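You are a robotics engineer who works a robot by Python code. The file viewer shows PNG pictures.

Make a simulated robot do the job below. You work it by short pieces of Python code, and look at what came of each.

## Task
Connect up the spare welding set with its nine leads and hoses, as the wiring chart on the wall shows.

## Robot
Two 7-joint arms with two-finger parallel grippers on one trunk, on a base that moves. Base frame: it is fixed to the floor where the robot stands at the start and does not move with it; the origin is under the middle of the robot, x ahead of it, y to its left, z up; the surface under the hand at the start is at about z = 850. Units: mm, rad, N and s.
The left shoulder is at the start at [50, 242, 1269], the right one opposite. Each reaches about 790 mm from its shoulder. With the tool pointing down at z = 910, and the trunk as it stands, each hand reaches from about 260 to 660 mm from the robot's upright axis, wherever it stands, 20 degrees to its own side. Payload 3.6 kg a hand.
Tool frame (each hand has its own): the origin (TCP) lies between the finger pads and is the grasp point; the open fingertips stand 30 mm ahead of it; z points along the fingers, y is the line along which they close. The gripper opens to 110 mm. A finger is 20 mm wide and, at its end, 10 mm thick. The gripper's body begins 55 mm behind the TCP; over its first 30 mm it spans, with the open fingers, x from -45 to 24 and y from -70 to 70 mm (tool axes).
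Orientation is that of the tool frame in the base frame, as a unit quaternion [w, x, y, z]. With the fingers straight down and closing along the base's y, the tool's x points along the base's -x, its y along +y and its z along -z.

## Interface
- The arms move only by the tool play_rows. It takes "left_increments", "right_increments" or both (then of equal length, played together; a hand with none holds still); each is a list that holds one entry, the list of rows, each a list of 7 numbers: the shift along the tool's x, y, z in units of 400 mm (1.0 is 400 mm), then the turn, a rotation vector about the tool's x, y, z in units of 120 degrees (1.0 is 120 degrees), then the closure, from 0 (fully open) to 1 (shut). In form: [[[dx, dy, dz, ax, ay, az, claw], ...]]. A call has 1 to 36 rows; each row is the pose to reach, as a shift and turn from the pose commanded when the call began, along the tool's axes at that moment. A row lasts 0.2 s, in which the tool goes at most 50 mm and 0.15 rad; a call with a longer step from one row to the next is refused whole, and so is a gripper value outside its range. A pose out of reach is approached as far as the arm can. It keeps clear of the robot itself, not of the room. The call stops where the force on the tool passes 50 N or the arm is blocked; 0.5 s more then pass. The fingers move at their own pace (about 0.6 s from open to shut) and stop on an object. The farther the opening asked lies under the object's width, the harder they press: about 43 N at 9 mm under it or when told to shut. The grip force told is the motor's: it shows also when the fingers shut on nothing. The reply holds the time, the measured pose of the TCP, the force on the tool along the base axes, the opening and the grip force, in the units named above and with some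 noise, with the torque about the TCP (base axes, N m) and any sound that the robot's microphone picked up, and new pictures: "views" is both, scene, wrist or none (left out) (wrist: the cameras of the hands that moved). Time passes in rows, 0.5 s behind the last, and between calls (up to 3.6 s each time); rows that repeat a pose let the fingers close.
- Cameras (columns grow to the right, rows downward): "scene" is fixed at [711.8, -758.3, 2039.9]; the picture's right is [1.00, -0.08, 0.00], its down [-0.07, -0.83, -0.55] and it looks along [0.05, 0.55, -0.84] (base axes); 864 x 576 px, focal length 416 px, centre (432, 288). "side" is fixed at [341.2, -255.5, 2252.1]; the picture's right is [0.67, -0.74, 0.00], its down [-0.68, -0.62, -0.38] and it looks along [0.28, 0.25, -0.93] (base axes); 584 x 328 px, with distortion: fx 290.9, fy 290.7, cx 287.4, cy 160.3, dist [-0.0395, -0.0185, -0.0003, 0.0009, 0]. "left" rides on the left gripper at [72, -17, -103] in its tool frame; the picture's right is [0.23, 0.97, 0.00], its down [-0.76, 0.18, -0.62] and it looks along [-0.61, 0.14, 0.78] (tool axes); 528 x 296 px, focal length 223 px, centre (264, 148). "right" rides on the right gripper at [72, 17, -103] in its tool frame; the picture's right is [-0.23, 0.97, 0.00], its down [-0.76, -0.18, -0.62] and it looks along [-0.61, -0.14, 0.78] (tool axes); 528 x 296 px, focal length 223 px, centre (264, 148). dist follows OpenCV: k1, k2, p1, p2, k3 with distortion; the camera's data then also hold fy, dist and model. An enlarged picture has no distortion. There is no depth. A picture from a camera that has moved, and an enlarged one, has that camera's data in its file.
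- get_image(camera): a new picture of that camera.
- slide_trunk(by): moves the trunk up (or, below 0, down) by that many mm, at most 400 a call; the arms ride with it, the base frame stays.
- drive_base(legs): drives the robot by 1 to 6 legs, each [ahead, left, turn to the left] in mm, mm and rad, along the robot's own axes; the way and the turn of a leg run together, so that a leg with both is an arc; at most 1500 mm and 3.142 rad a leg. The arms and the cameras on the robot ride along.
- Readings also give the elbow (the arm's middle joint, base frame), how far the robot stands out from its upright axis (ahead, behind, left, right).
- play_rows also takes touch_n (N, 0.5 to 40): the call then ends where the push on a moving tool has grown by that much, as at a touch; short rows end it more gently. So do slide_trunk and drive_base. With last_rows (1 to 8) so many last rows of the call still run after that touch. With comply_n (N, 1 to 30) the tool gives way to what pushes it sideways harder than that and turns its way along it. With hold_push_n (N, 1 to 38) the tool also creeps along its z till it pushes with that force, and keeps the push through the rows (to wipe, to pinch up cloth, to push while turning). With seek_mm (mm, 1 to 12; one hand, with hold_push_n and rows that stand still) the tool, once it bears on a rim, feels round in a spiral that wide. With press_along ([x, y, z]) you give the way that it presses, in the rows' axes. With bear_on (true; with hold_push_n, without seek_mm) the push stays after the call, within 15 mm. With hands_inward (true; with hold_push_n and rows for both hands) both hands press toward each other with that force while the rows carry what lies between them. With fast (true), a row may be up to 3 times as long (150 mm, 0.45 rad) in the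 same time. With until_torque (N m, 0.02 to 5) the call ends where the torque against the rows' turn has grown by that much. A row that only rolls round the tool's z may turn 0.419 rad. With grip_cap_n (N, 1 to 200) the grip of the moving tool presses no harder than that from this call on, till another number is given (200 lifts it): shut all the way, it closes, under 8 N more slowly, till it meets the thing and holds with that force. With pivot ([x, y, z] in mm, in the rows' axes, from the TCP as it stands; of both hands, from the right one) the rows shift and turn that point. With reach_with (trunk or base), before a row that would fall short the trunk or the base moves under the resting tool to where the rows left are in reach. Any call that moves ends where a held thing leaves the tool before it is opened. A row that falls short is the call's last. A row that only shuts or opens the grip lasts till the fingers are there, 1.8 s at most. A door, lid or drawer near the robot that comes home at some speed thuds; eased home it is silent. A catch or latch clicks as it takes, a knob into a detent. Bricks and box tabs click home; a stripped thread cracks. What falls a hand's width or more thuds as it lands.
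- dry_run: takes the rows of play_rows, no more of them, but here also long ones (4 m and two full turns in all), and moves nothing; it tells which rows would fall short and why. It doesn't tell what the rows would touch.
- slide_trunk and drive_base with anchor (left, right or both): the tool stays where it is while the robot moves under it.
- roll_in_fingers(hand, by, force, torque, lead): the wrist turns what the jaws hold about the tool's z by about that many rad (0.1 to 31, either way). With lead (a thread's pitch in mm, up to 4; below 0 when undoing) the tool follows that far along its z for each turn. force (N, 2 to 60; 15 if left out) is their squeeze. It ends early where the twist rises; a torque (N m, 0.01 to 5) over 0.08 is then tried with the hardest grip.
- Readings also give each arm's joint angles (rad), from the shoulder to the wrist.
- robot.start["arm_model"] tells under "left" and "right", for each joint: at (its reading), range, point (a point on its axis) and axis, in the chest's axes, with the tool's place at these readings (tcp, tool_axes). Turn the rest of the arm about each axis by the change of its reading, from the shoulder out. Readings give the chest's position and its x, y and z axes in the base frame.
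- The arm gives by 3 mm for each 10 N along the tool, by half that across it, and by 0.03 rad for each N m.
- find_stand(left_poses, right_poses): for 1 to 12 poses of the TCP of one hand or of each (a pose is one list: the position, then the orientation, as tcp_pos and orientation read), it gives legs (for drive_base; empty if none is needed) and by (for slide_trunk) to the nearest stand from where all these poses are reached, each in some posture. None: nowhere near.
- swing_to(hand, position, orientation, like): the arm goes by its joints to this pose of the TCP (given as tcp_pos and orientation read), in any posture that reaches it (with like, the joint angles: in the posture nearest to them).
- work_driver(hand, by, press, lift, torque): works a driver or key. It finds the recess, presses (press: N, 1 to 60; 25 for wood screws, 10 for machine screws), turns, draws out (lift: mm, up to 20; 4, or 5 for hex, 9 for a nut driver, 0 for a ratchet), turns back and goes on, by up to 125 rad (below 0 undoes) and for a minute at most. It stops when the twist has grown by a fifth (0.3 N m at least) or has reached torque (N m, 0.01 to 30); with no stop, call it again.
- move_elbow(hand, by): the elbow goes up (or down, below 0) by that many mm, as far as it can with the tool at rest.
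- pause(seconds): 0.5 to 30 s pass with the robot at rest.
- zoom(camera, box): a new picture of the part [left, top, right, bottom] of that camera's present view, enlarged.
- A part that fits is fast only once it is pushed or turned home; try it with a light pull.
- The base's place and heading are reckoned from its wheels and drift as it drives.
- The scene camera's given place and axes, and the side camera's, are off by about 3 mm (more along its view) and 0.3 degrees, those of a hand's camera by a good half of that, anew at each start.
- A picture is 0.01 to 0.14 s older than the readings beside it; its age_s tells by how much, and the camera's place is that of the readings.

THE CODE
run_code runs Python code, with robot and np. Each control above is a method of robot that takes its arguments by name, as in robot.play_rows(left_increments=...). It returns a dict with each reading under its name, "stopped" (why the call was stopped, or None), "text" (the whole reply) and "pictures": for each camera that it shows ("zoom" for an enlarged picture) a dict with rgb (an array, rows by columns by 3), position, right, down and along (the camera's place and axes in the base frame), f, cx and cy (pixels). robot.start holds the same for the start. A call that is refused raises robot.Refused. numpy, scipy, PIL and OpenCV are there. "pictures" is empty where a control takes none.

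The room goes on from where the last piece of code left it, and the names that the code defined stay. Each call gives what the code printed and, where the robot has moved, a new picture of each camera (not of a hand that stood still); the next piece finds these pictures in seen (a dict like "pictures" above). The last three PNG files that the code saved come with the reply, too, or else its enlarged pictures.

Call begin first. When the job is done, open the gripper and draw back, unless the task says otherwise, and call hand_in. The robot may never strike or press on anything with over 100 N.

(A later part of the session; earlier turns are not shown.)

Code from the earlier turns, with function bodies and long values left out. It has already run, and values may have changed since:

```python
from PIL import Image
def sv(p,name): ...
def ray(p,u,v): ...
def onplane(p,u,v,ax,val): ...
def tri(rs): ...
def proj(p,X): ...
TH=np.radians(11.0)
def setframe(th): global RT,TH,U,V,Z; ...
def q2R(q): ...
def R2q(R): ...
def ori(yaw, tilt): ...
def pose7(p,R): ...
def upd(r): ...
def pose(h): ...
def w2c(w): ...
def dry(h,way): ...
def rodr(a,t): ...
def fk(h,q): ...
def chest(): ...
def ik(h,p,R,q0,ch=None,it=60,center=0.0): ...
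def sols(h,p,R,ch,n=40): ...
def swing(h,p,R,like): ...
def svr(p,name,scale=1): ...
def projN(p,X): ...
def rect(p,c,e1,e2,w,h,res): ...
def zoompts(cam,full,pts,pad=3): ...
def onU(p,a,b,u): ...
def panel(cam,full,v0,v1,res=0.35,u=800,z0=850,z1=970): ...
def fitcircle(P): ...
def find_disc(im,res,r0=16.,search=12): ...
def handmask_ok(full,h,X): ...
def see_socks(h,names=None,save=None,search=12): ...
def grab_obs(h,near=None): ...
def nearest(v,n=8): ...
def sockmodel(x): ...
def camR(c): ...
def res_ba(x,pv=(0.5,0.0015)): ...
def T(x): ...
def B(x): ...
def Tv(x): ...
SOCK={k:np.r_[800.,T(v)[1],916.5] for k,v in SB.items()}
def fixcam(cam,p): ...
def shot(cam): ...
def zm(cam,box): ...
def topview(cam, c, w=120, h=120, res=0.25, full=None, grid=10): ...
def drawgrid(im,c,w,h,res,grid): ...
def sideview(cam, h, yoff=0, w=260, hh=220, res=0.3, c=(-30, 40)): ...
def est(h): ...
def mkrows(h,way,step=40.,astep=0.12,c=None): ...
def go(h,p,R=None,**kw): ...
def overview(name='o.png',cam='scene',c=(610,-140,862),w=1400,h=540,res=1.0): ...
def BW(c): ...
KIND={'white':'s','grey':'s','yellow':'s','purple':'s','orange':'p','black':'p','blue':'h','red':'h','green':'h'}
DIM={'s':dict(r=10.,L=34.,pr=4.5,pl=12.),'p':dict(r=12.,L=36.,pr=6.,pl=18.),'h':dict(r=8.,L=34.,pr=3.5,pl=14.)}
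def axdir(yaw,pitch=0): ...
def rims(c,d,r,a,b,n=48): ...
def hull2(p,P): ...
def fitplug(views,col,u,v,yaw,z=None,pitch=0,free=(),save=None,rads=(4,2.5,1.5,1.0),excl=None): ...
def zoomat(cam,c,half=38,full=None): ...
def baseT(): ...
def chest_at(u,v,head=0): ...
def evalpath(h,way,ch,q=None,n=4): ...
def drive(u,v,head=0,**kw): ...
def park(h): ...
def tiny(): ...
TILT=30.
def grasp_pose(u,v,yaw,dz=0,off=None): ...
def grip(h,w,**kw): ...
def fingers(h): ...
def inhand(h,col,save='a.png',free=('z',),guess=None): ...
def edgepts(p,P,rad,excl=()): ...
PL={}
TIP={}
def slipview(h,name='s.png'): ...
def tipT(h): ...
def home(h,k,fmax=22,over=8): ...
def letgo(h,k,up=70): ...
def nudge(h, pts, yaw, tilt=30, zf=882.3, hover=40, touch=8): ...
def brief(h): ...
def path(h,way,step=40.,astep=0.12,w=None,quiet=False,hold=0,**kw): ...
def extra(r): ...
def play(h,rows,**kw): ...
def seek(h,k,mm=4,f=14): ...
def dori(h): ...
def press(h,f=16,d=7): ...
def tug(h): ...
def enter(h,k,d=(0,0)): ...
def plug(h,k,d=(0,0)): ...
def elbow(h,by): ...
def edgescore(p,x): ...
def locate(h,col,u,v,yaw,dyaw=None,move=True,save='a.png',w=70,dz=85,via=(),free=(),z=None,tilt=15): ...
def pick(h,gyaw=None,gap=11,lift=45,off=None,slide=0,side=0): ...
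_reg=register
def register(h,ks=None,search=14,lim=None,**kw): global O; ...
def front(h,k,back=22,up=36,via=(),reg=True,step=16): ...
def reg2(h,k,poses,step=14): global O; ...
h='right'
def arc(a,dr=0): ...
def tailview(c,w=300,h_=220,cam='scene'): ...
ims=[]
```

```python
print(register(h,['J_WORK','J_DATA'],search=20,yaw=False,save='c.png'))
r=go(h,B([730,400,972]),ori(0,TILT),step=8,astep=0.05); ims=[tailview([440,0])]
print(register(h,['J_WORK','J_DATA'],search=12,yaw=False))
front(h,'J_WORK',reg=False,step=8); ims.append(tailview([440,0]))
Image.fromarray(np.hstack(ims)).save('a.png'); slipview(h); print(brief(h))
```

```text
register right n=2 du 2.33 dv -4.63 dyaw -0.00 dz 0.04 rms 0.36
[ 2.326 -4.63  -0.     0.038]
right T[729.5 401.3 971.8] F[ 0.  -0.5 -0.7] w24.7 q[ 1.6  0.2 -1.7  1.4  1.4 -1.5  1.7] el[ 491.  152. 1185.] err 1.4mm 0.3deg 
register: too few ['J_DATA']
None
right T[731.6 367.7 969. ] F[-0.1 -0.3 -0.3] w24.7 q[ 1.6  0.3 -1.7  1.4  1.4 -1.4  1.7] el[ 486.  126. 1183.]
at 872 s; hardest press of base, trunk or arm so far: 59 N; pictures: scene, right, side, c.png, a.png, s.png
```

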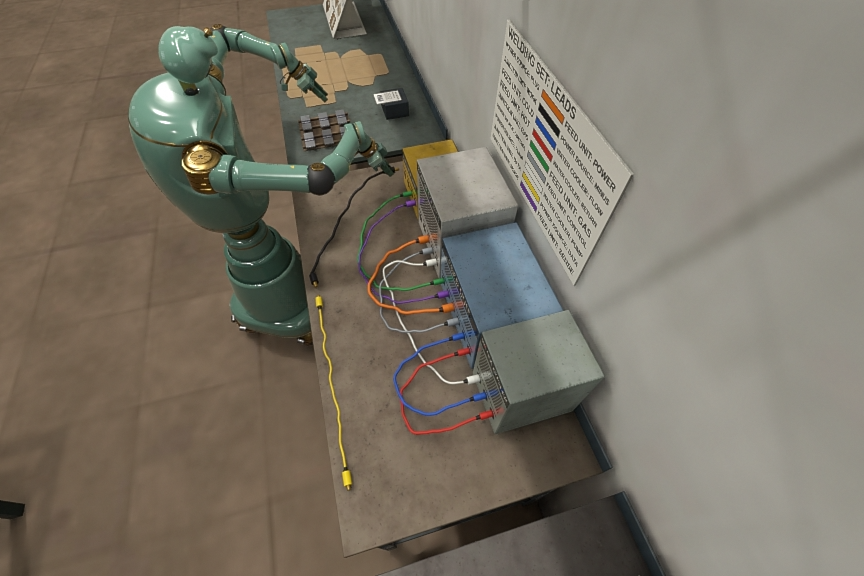

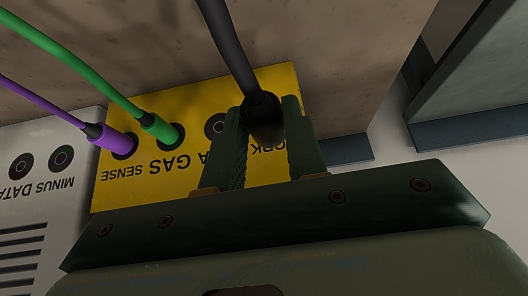

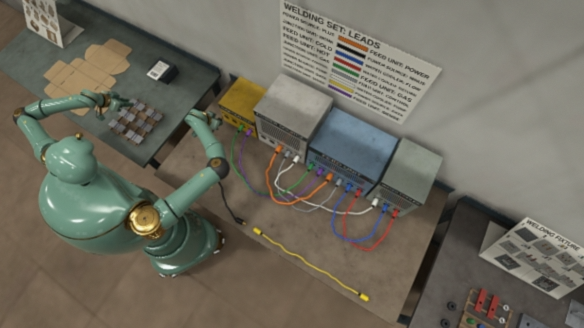

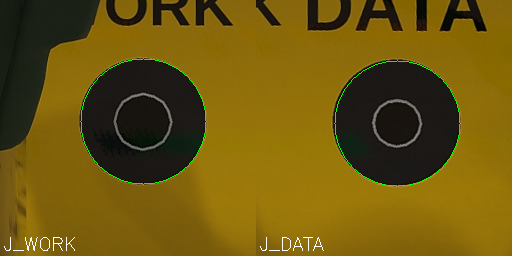

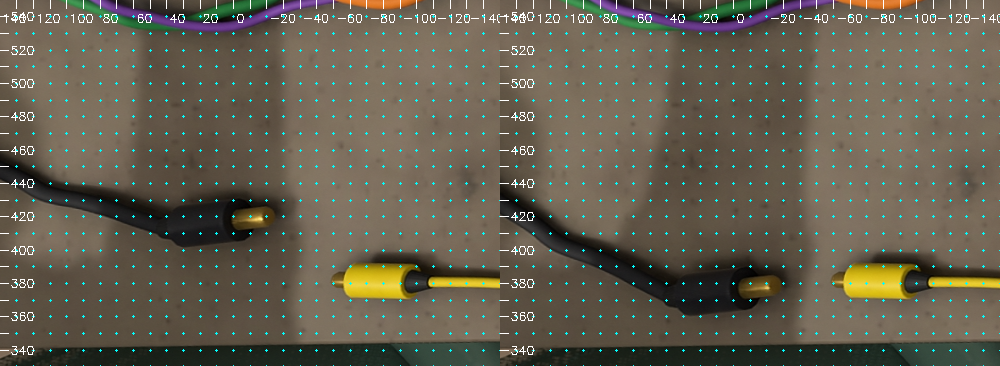

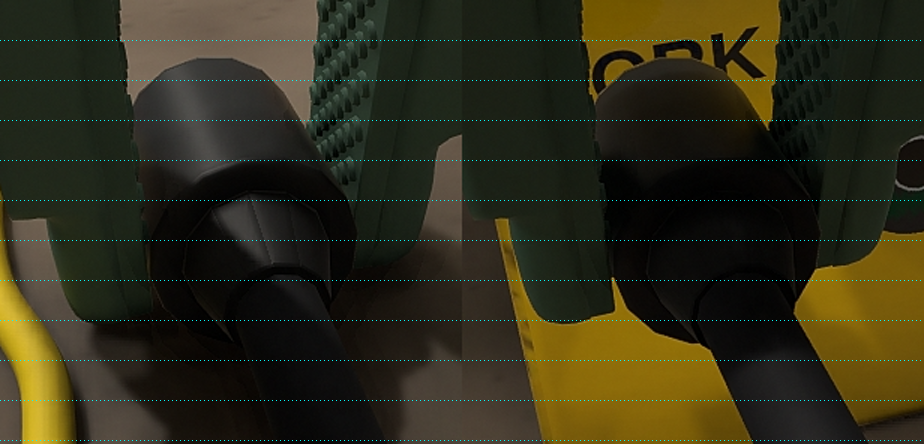

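```python
def enter2(h,k,d=(0,0),b0=9):
    D=DIM[KIND[PL[h][0]]]; Rg=ori(0,TILT); goal=SOCK[k]+[0,d[0],d[1]]; tg=goal-TIP[h]; c=np.zeros(3)
    go(h,B(tg-[b0,0,0]),Rg,step=4,quiet=True,touch_n=7)
    for b in (7,5.5,4):
        go(h,B(tg+c-[b,0,0]),Rg,step=2.5,quiet=True,touch_n=7); e=tipT(h)-goal; c[1:]-=0.45*e[1:]
    print('before',e.round(1),dori(h))
    r=go(h,B(tg+c+[D['pl']+1,0,0]),Rg,step=1.2,touch_n=7,quiet=True); dep=tipT(h)[0]-800; print('depth %.1f of %.0f'%(dep,D['pl']),(tipT(h)-SOCK[k]).round(1))
    return dep,r
enter1=enter; enter=enter2
print(plug(h,'J_WORK',d=(0.3,0.6)))
enter=enter1
Image.fromarray(tailview([440,0])).save('a.png'); sv(zoomat('scene',[780,330,916],80),'c.png')
```

```text
before [-4.4 -0.   1. ] [-0.4 -0.2  0. ]
right T[752.3 368.1 933.8] F[-2.7 -0.4  0. ] w24.7 q[ 1.5  0.3 -1.7  1.3  1.3 -1.3  1.5] el[ 485.  145. 1160.] err 18.9mm 0.3deg stopped in row 8 (right hand): TOUCH
depth 0.1 of 18 [ 0.1 -0.   0.6]
before [-3.   1.1  0.1]
right T[765.4 366.3 935.3] F[-4.3  0.4 -0.6] w24.7 q[ 1.5  0.2 -1.6  1.2  1.4 -1.3  1.5] el[ 490.  152. 1158.] the right tool went since the first touch: [13.9, -0.4, 2.6] | stopped in row 4 (right hand): it sank and bears again, or is held from two sides; the commanded pose is now the measured one
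depth 12.7 [12.7 -2.   0.8]
right T[768.  366.8 936.1] F[-4.1 -1.5  1.4] w24.7 q[ 1.5  0.2 -1.6  1.1  1.4 -1.3  1.4] el[ 488.  159. 1157.] err 6.8mm 0.4deg stopped in row 12 (right hand): TOUCH
depth 15.1 [-0.2  2.1 -0.1]
NO snap
False
at 889 s; hardest press of base, trunk or arm so far: 59 N; pictures: scene, right, side, a.png, c.png
```

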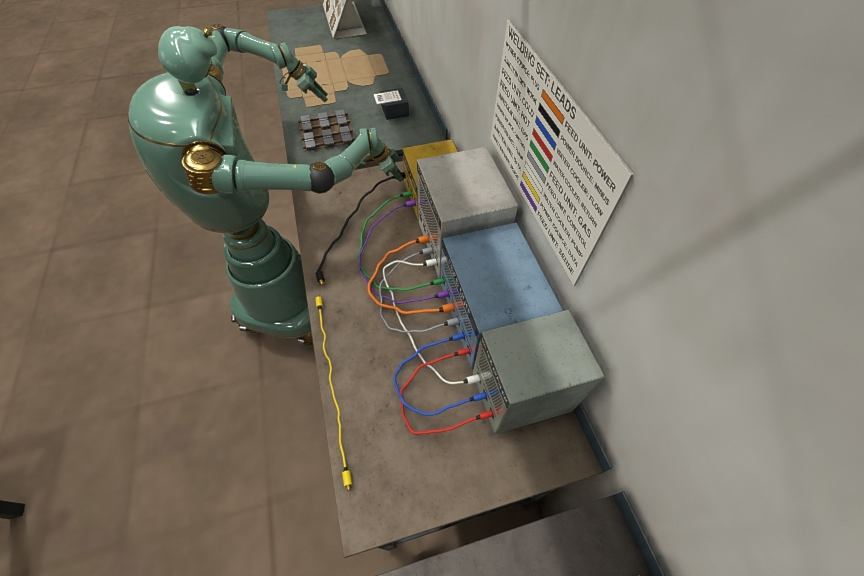

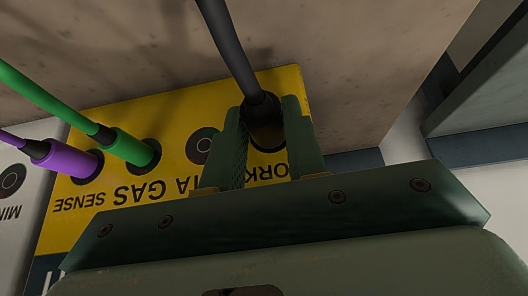

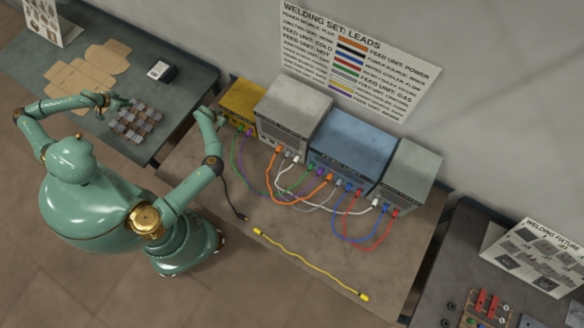

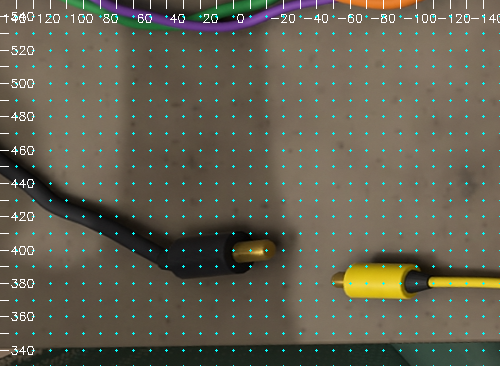

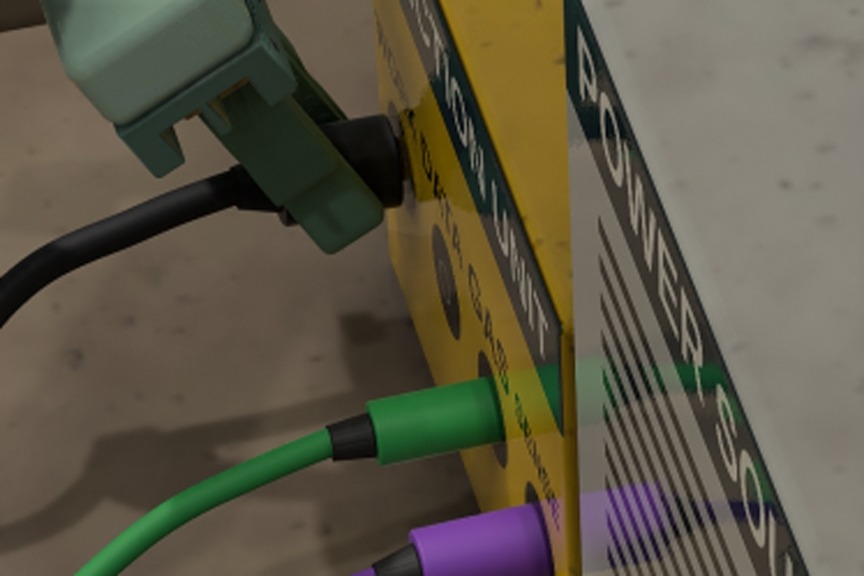

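```python
slipview(h)
t=tipT(h); print(t-SOCK['J_WORK'])
r=go(h,B(t-TIP[h]+[0,0,0.3]),ori(0,TILT),step=1.0,astep=0.01,hold=1); print(dori(h),tipT(h)-SOCK['J_WORK'])
s=home(h,'J_WORK',fmax=22); print(s,dori(h))
```

```text
[15.106 -1.397  1.348]
right T[768.5 367.  933.7] F[-1.2 -1.3 -0.5] w24.7 q[ 1.5  0.2 -1.6  1.2  1.3 -1.3  1.5] el[ 485.  153. 1156.] err 1.6mm 0.4deg 
[ 0.1 -0.3 -0.2] [16.382 -1.188  0.96 ]
right T[770.3 367.5 933.6] F[-8.6 -2.5  3.5] w24.7 q[ 1.5  0.2 -1.6  1.1  1.3 -1.3  1.5] el[ 486.  158. 1157.] err 7.9mm 0.7deg heard: snap | stopped in row 14 (right hand): TOUCH
depth 17.9 of 18
True [-0.   0.6 -0.4]
at 894 s; hardest press of base, trunk or arm so far: 59 N; pictures: scene, side, s.png
```

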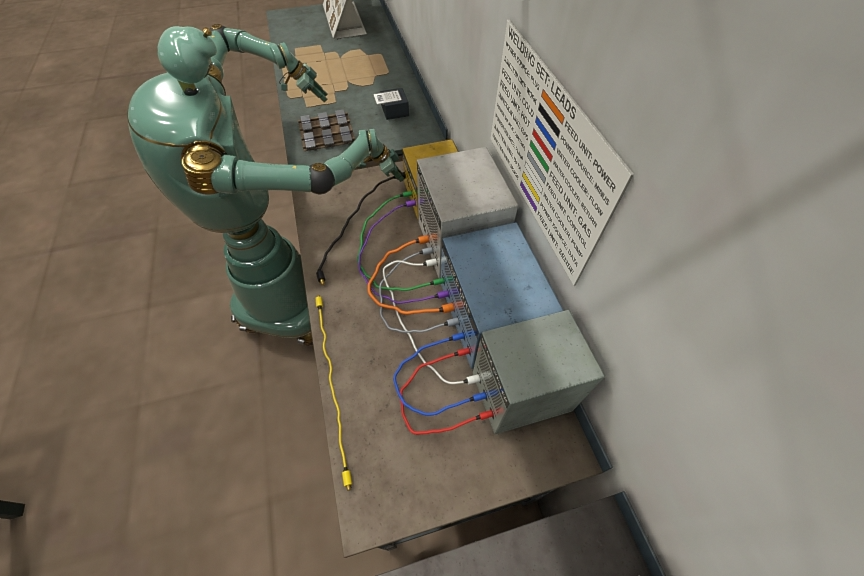

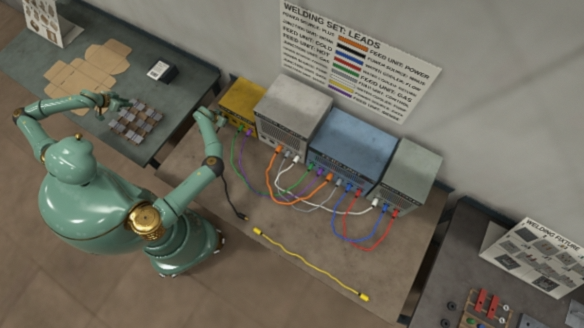

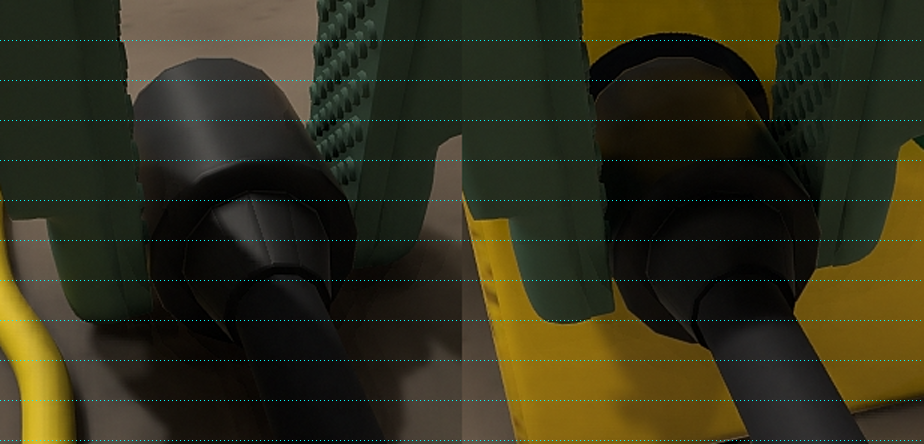

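```python
if tug(h):
    letgo(h,'J_WORK')
    go(h,B([640,340,1050]),ori(5,TILT),step=20,quiet=True)
    park(h)
    drive(28,-20)
    print(brief('left')); print(brief('right'))
    overview('b.png',w=1401,cam='scene'); sv(zoomat('scene',[780,330,916],80),'c.png')
```

```text
pull 4.3 N, depth 17.8 (pushed 17.9)
right T[771.3 363.7 932.9] F[-0.5  0.5 -0.5] w33.5 q[ 1.5  0.2 -1.6  1.2  1.3 -1.3  1.5] el[ 484.  153. 1155.] 
base [ 25.2 -22.    0. ] -0.31  
left T[ 463.4  314.1 1059.3] F[-0.1 -0.8  0.2] w26.1 q[ 1.4  1.5 -1.3  2.3  1.5 -1.3  1.1] el[ 143.  531. 1216.]
right T[ 463.9 -352.3 1058.1] F[-0.2 -0.2  0.3] w33.5 q[ 1.6  1.5 -1.5  2.3  1.5 -1.3  1.1] el[ 145. -572. 1223.]
at 908 s; hardest press of base, trunk or arm so far: 59 N; pictures: scene, right, left, side, b.png, c.png
```

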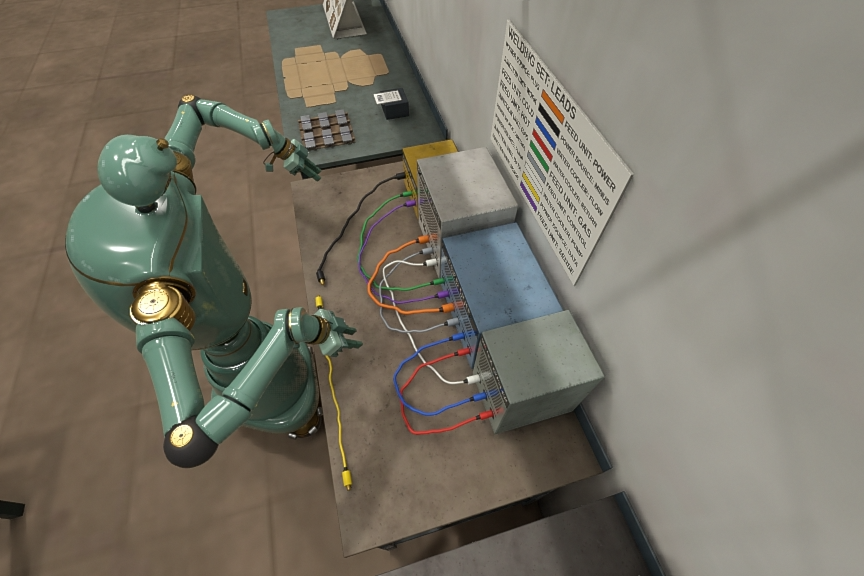

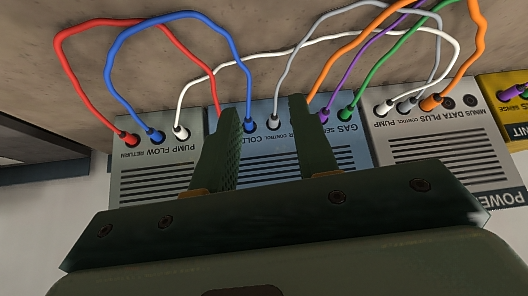

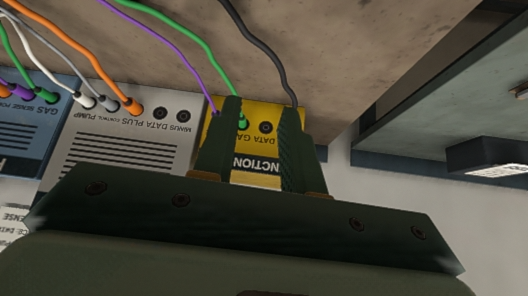

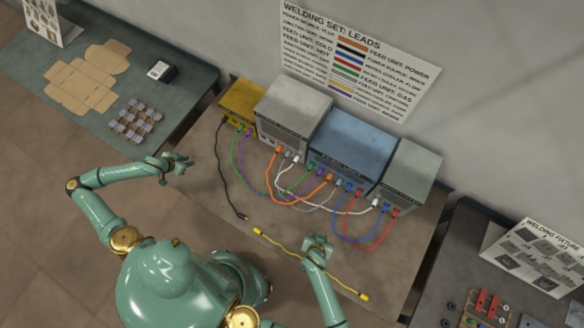

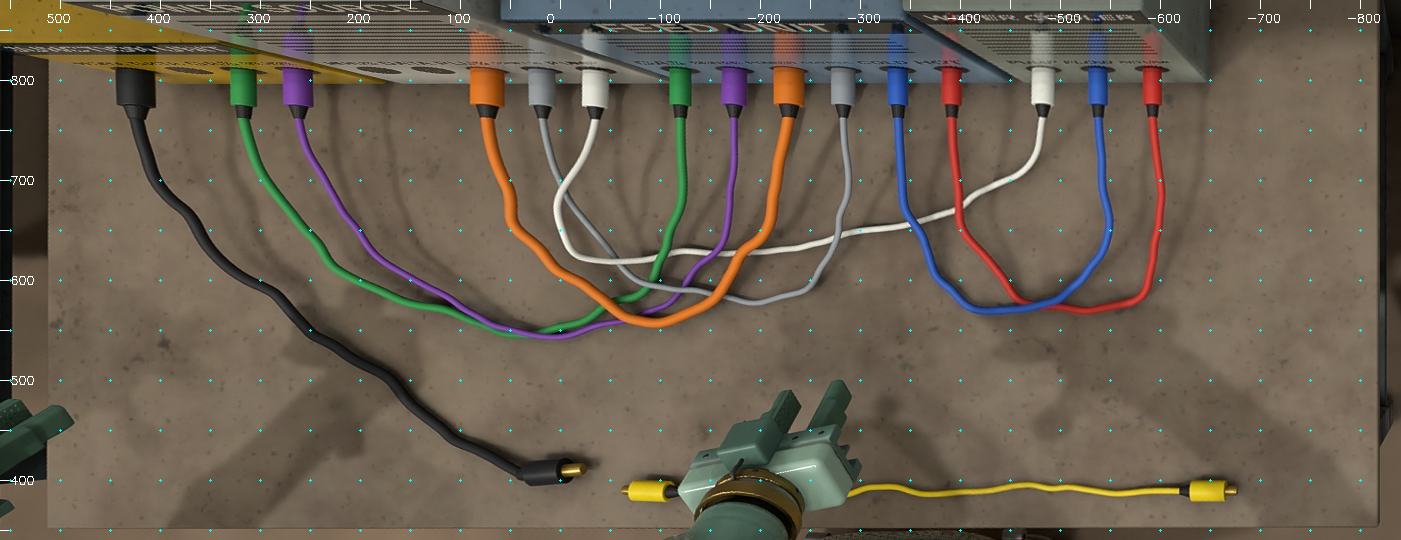

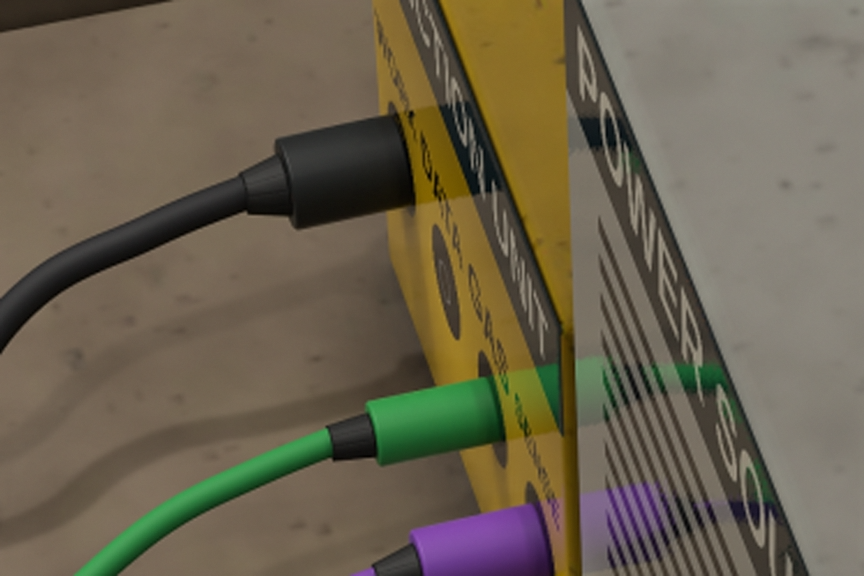

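```python
h='left'
print(register(h,['P_MINUS','P_DATA','J_DATA'],search=20,yaw=False))
x=locate(h,'black',406,17,-85,dyaw=20,dz=100,tilt=8,w=90,via=[(B([440,170,1020]),ori(-40,20))])
print(brief(h))
```

```text
register left n=3 du -5.85 dv -9.33 dyaw -0.00 dz 0.84 rms 1.90
[-5.849 -9.327 -0.     0.844]
plug black [405.4  20.5 865.4 -86.4  -0. ] rms 0.62
left T[395.7  41.6 981.1] F[-0.1  0.7  0. ] w90.2 q[ 1.5  0.5 -1.5  2.1  1.9 -1.8  1.1] el[ 373.  355. 1163.]
at 911 s; hardest press of base, trunk or arm so far: 59 N; pictures: scene, left, side, a.png
```

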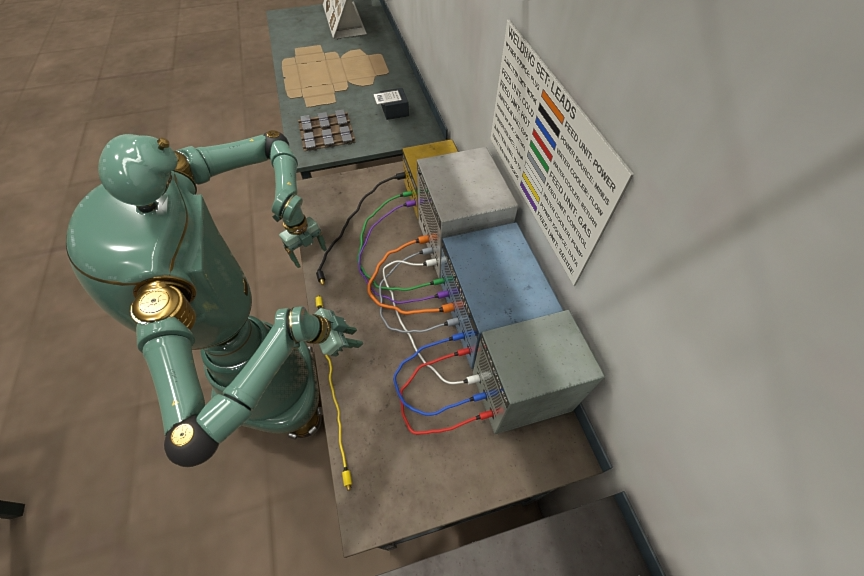

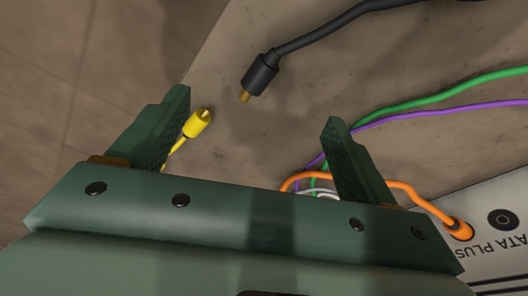

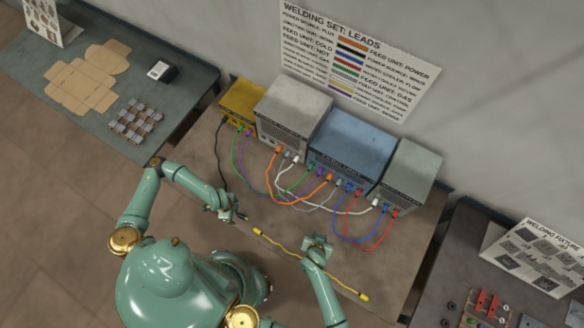

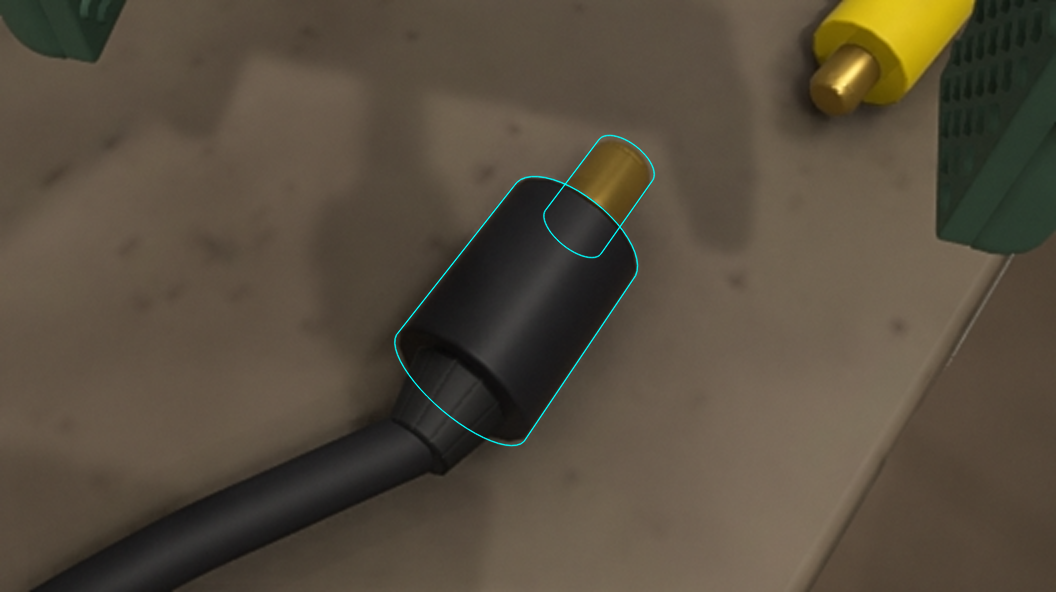

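```python
v1=zoomat('left',[405,20,865],50); v2=zoomat('scene',[405,20,865],45); sv(v2,'b.png')
try:
    v3=zoomat('side',[405,20,865],60); sv(v3,'c.png')
except Exception as e: print(e)
```

```text
at 911 s; hardest press of base, trunk or arm so far: 59 N; pictures: b.png, c.png
```

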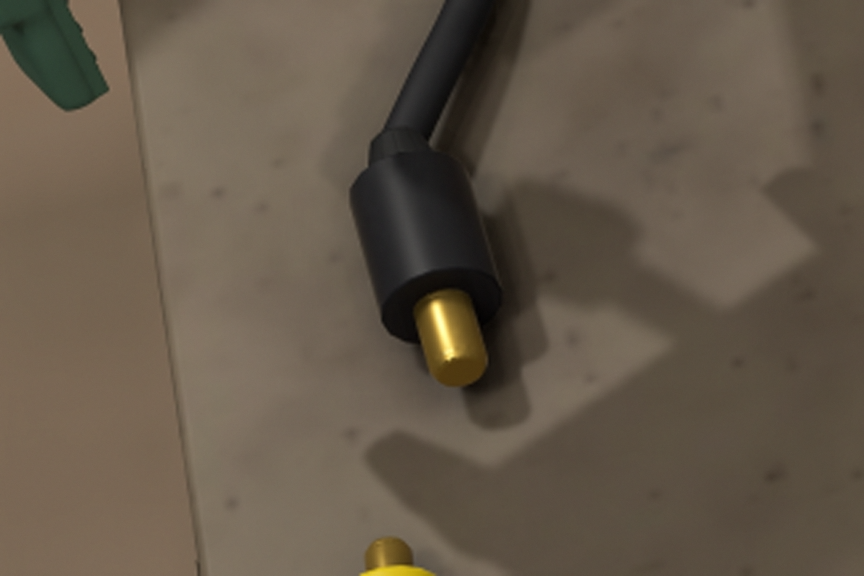

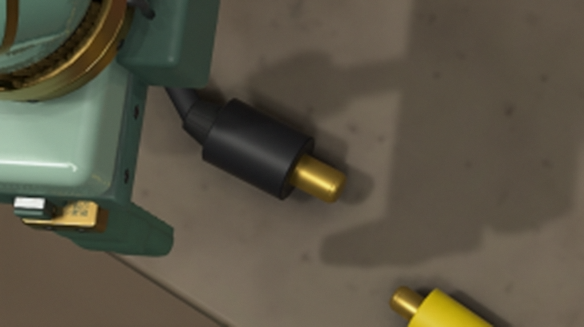

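```python
p,Rg=grasp_pose(x[0],x[1],x[3],42); print(dry(h,[(p,Rg),grasp_pose(x[0],x[1],x[3],0)])['stopped'])
ok=pick(h,lift=0); print(ok,brief(h))
if ok:
    p,R_=pose(h); go(h,p+Z*45+U*25+V*10,R_,step=8)
    slipview(h)
```

```text
4 every row is in reach
None
left T[404.9  33.2 880.1] F[0.1 0.5 1.9] w37.2 q[ 1.   0.7 -1.4  2.   1.5 -1.3  0.1] el[ 298.  401. 1057.] err 2.1mm 0.2deg stopped in row 9 (left hand): TOUCH
left T[403.8  33.7 882.5] F[-0.1  0.7  0.7] w24.5 q[ 1.   0.7 -1.4  2.   1.4 -1.3  0.1] el[ 296.  400. 1056.] 
touch z 880.1 tip [ 48.3   0.  -16.8]
True left T[403.8  33.7 882.5] F[-0.1  0.7  0.7] w24.5 q[ 1.   0.7 -1.4  2.   1.4 -1.3  0.1] el[ 296.  400. 1056.]
left T[428.2  41.9 927. ] F[ 1.1 -0.1 -0.3] w24.5 q[ 1.1  0.7 -1.3  2.   1.6 -1.3  0.1] el[ 310.  408. 1086.] err 2.0mm 0.0deg
at 920 s; hardest press of base, trunk or arm so far: 59 N; pictures: scene, left, side, s.png
```

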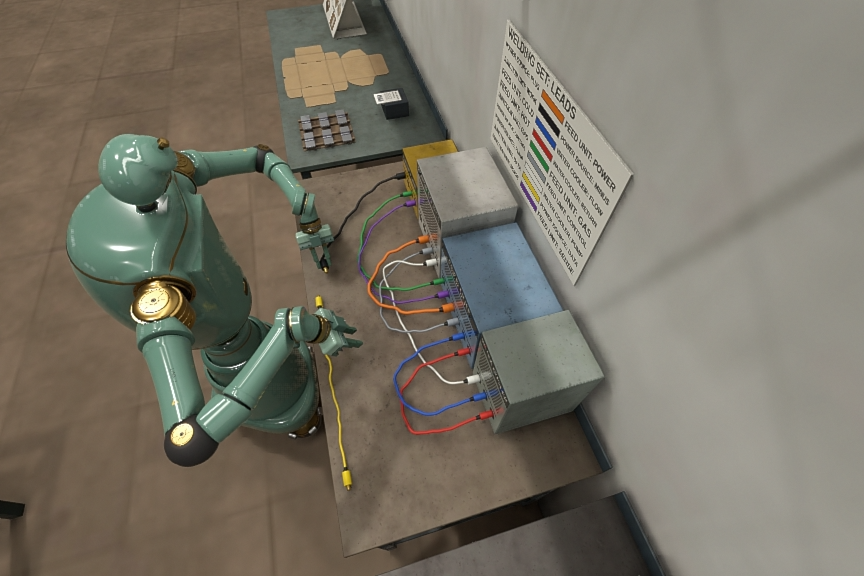

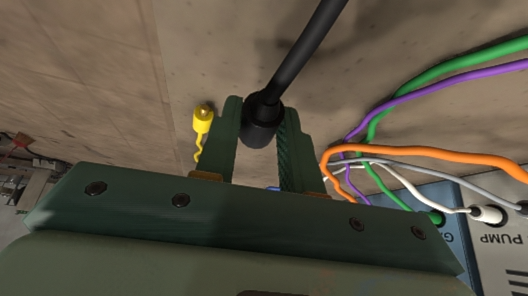

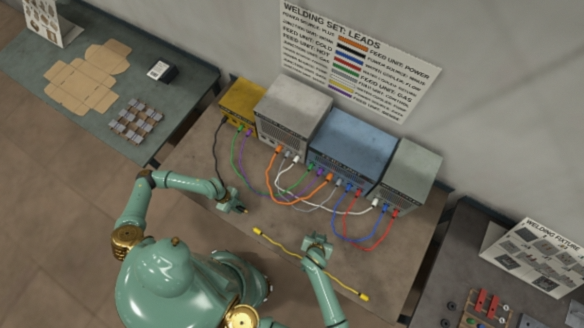

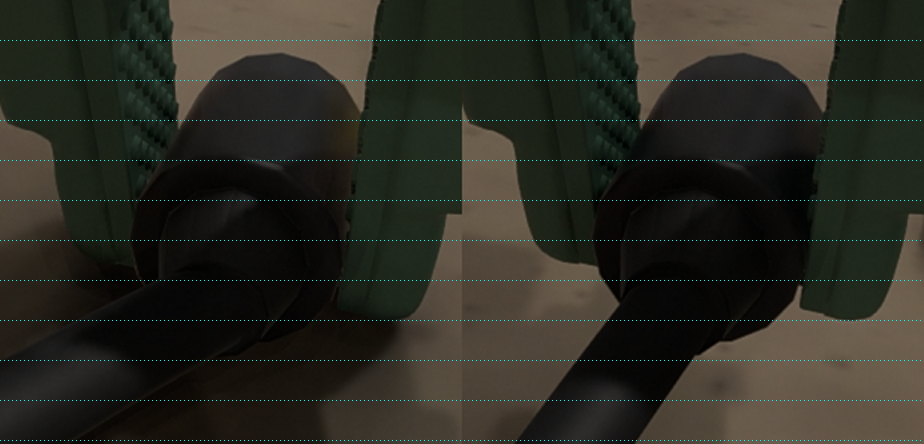

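```python
r=path(h,[(B([480,55,990]),ori(-72,TILT)),(B([530,60,1030]),ori(-55,TILT))],step=14,astep=0.07)
r=drive(124,-30,touch_n=12)
r=path(h,[(B([670,80,1030]),ori(-28,TILT)),(B([715,85,1000]),ori(-5,TILT))],step=14,astep=0.07)
overview('b.png',w=1401,cam='scene'); slipview(h)
```

```text
left T[ 530.    61.4 1030.2] F[-0.1  0.3  0. ] w24.5 q[ 1.4  0.6 -1.3  1.9  1.7 -1.5  0.7] el[ 346.  394. 1147.] err 1.4mm 0.4deg 
base [125.9 -30.5   0. ] -0.31  
left T[713.1  84.  999.7] F[ 0.7 -0.1 -0.8] w24.5 q[ 1.4  0.5 -1.4  1.6  1.4 -1.6  1.5] el[ 466.  337. 1145.] err 2.2mm 0.3deg
at 928 s; hardest press of base, trunk or arm so far: 59 N; pictures: scene, right, left, side, b.png, s.png
```

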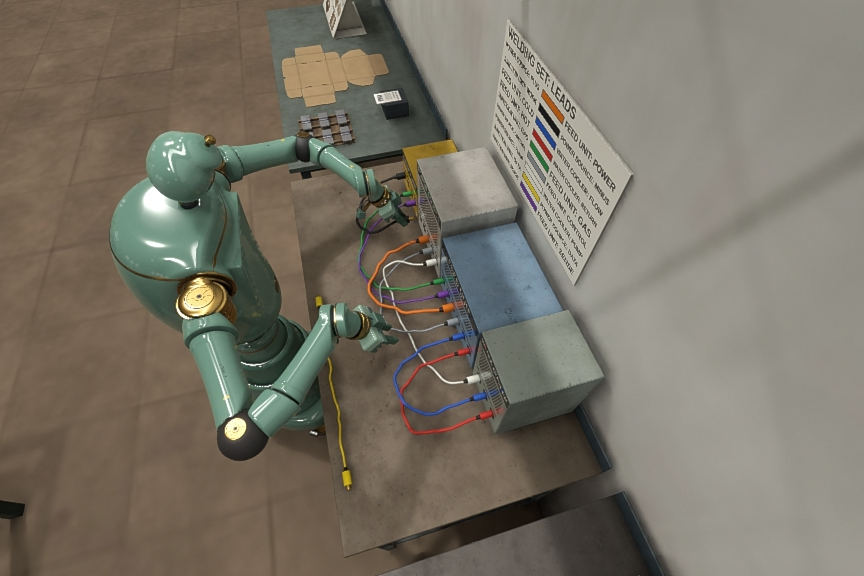

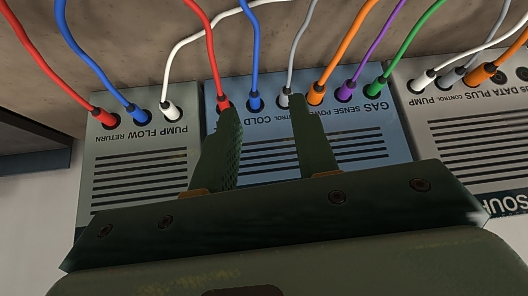

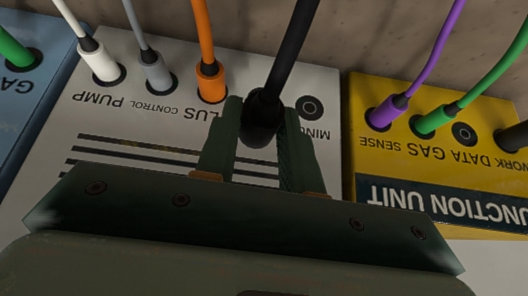

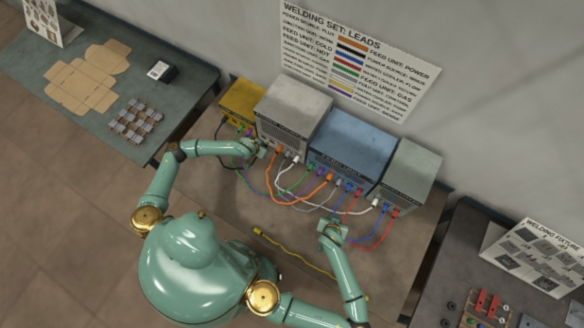

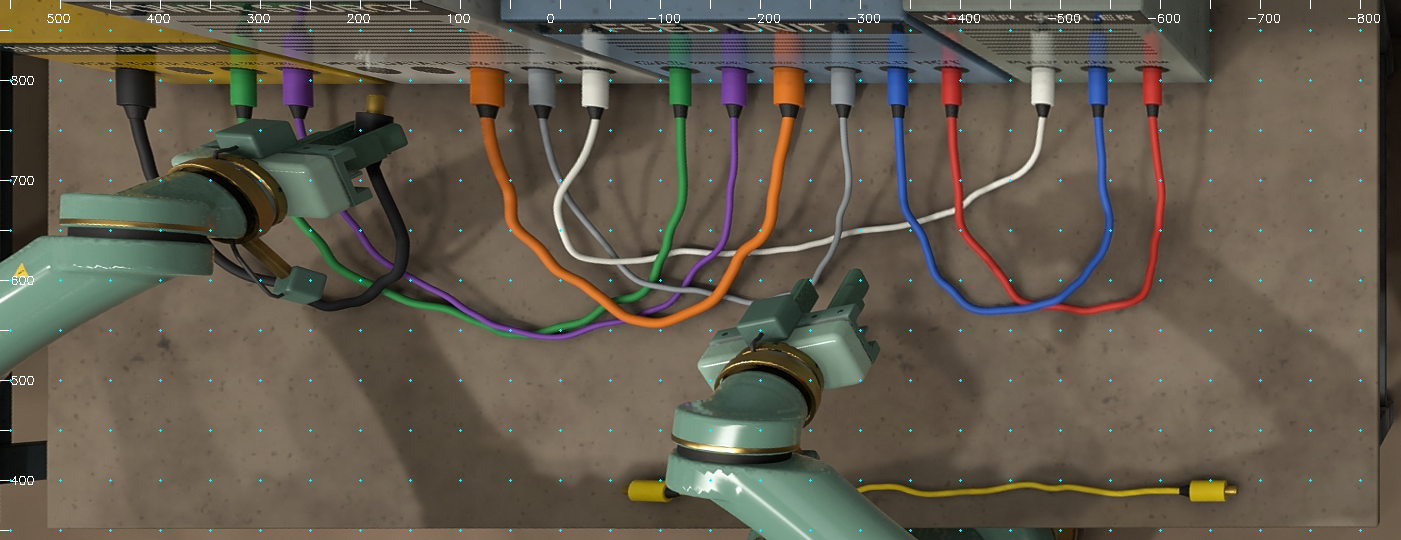

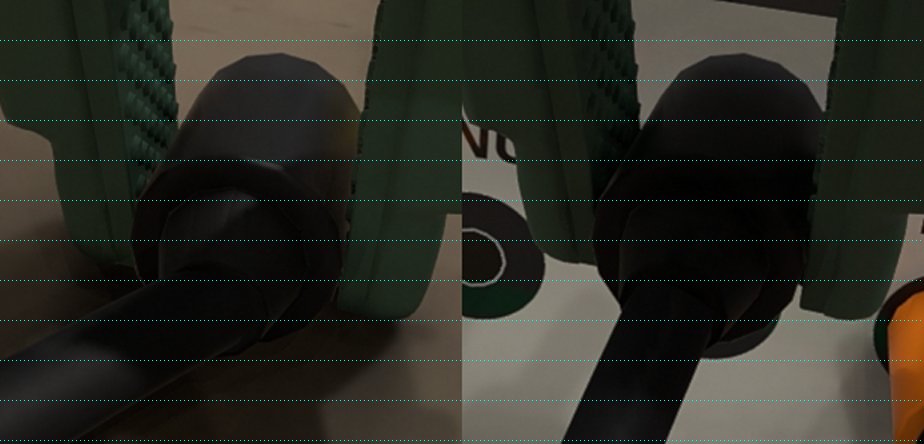

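```python
r=go(h,B([722,192,990]),ori(0,TILT),step=12,astep=0.07,hold=1)
print(register(h,['P_MINUS','P_DATA','J_DATA'],search=20,yaw=True,save='c.png'))
print(register(h,['P_MINUS','P_DATA','J_DATA'],search=8,yaw=True,save='c.png'))
front(h,'P_MINUS',reg=False,step=10); print(brief(h))
o=see_socks(h,['P_DATA','J_DATA'],search=8)
for k in o: print(k,(T(o[k]['X'])-SOCK[k]).round(1),o[k]['r'])
```

```text
left T[722.9 191.5 988.8] F[-0.3  0.1  0.7] w24.5 q[ 1.4  0.7 -1.3  1.7  1.4 -1.6  1.4] el[ 424.  397. 1147.] err 1.6mm 0.3deg 
register left n=3 du 0.07 dv -1.32 dyaw -1.24 dz 1.00 rms 1.06
REJECTED
None
register left n=3 du 0.07 dv -1.32 dyaw -1.24 dz 1.00 rms 1.06
REJECTED
None
left T[728.8 133.  968.8] F[-0.3 -0.5 -0.7] w24.5 q[ 1.3  0.6 -1.3  1.6  1.3 -1.6  1.5] el[ 447.  355. 1133.]
P_DATA [-0.   0.7  0.3] 16.09663947419727
J_DATA [ 0.  -4.3  3.1] 15.438487003542793
at 932 s; hardest press of base, trunk or arm so far: 59 N; pictures: scene, left, side, c.png
```

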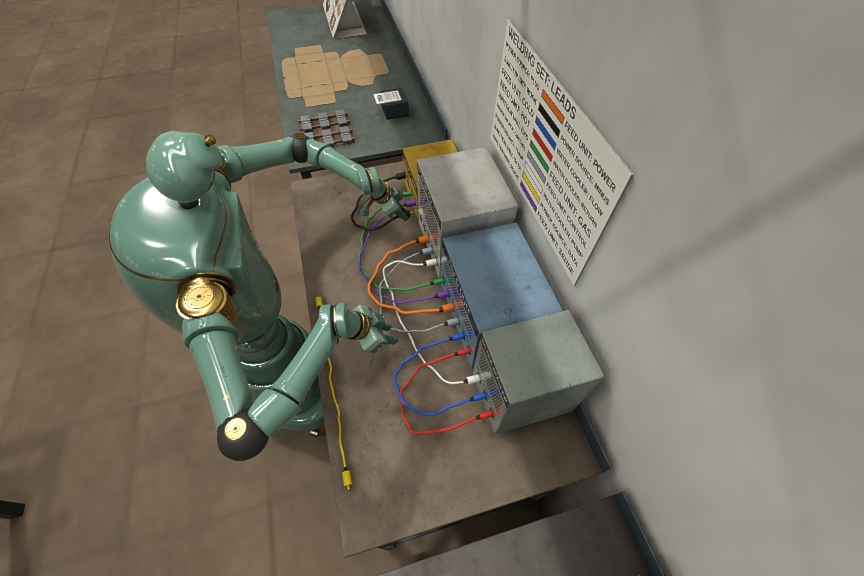

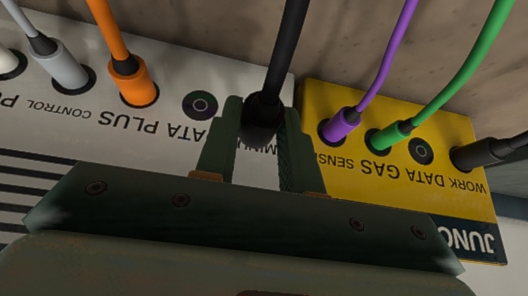

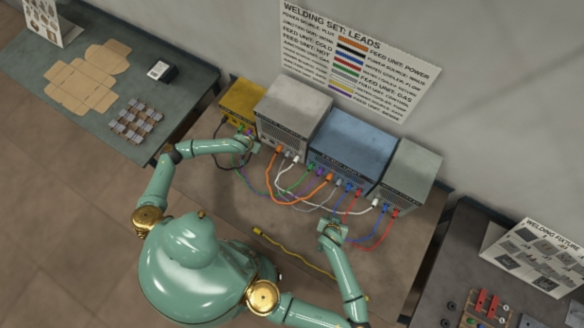

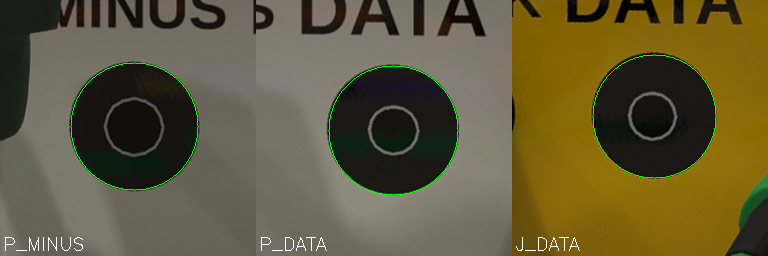

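```python
r=go(h,B([722,192,990]),ori(0,TILT),step=12,astep=0.07,hold=1,quiet=True)
for i in range(3): _reg(h,['P_MINUS','P_DATA','J_DATA'],search=10,yaw=True)
o=see_socks(h,['P_MINUS','P_DATA','J_DATA'],search=8)
for k in o: print(k,(T(o[k]['X'])-SOCK[k]).round(1),round(o[k]['r'],2))
front(h,'P_MINUS',reg=False,step=10); print(brief(h))
o=see_socks(h,['P_DATA','J_DATA'],search=8)
for k in o: print(k,(T(o[k]['X'])-SOCK[k]).round(1),round(o[k]['r'],2))
print(np.degrees(TH),baseT())
```

```text
register left n=3 du 0.95 dv 0.06 dyaw -1.07 dz 0.38 rms 0.89
register left n=3 du -0.05 dv 0.06 dyaw -0.06 dz 0.42 rms 0.17
register left n=3 du -0.01 dv 0.01 dyaw -0.00 dz 0.42 rms 0.16
P_MINUS [-0.  -0.1  0.4] 16.02
P_DATA [0.  0.  0.4] 16.06
J_DATA [0.  0.  0.5] 16.0
left T[730.  134.  970.2] F[-0.3 -0.2 -1.8] w24.5 q[ 1.3  0.6 -1.4  1.6  1.3 -1.5  1.5] el[ 445.  352. 1135.]
P_DATA [0.  0.6 0.8] 16.0
J_DATA [ 0.  -0.6  1.5] 15.92
9.20763628957849 (array([129.182, -43.868,   0.   ]), np.float64(0.8191251252109164))
at 936 s; hardest press of base, trunk or arm so far: 59 N; pictures: scene, side, 1280_zoom.png, 1283_zoom.png, 1284_zoom.png
```

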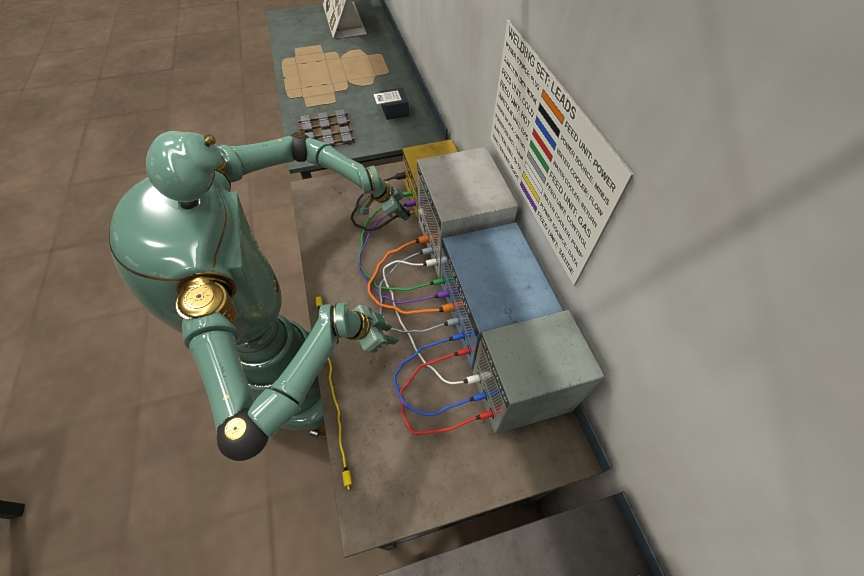

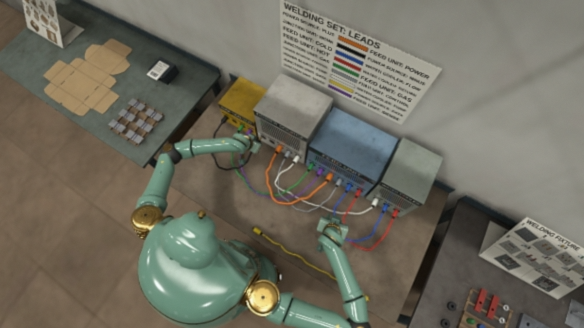

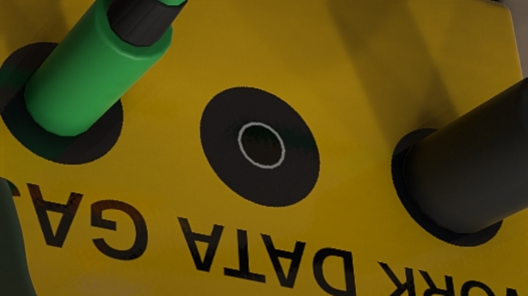

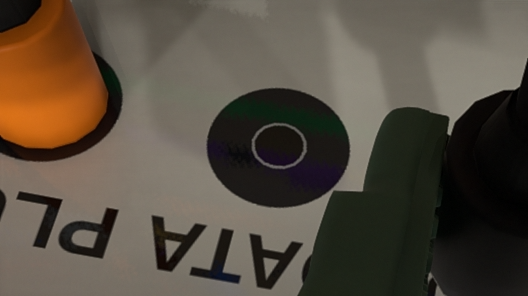

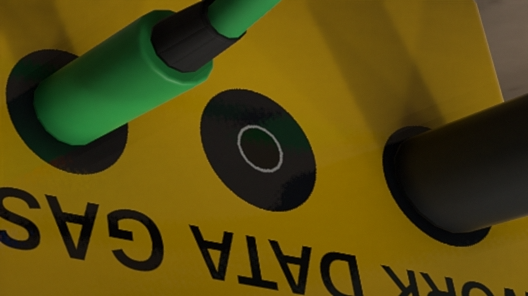

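```python
print(plug(h,'P_MINUS',d=(0.4,0.8)))
sv(zoomat('scene',[780,110,916],80),'c.png')
```

```text
before [-4.3 -0.6 -0.3] [-0.2 -0.1 -0.1]
left T[764.  134.7 933.6] F[-2.3  0.6 -1.5] w24.5 q[ 1.3  0.5 -1.3  1.3  1.2 -1.4  1.3] el[ 454.  325. 1122.] err 6.8mm 0.6deg stopped in row 18 (left hand): TOUCH
depth 12.2 of 18 [12.2  0.7 -0.1]
left T[769.2 135.3 935.3] F[-21.5   2.3  -1.3] w24.5 q[ 1.3  0.5 -1.3  1.3  1.2 -1.4  1.3] el[ 455.  319. 1122.] err 8.8mm 0.5deg heard: snap
depth 17.3 of 18
pull 6.9 N, depth 17.7 (pushed 17.3)
left T[768.9 133.9 935.1] F[ 0.7 -0.3  0.1] w33.5 q[ 1.3  0.5 -1.3  1.3  1.2 -1.4  1.3] el[ 457.  320. 1122.] 
True
at 954 s; hardest press of base, trunk or arm so far: 59 N; pictures: scene, left, side, c.png
```

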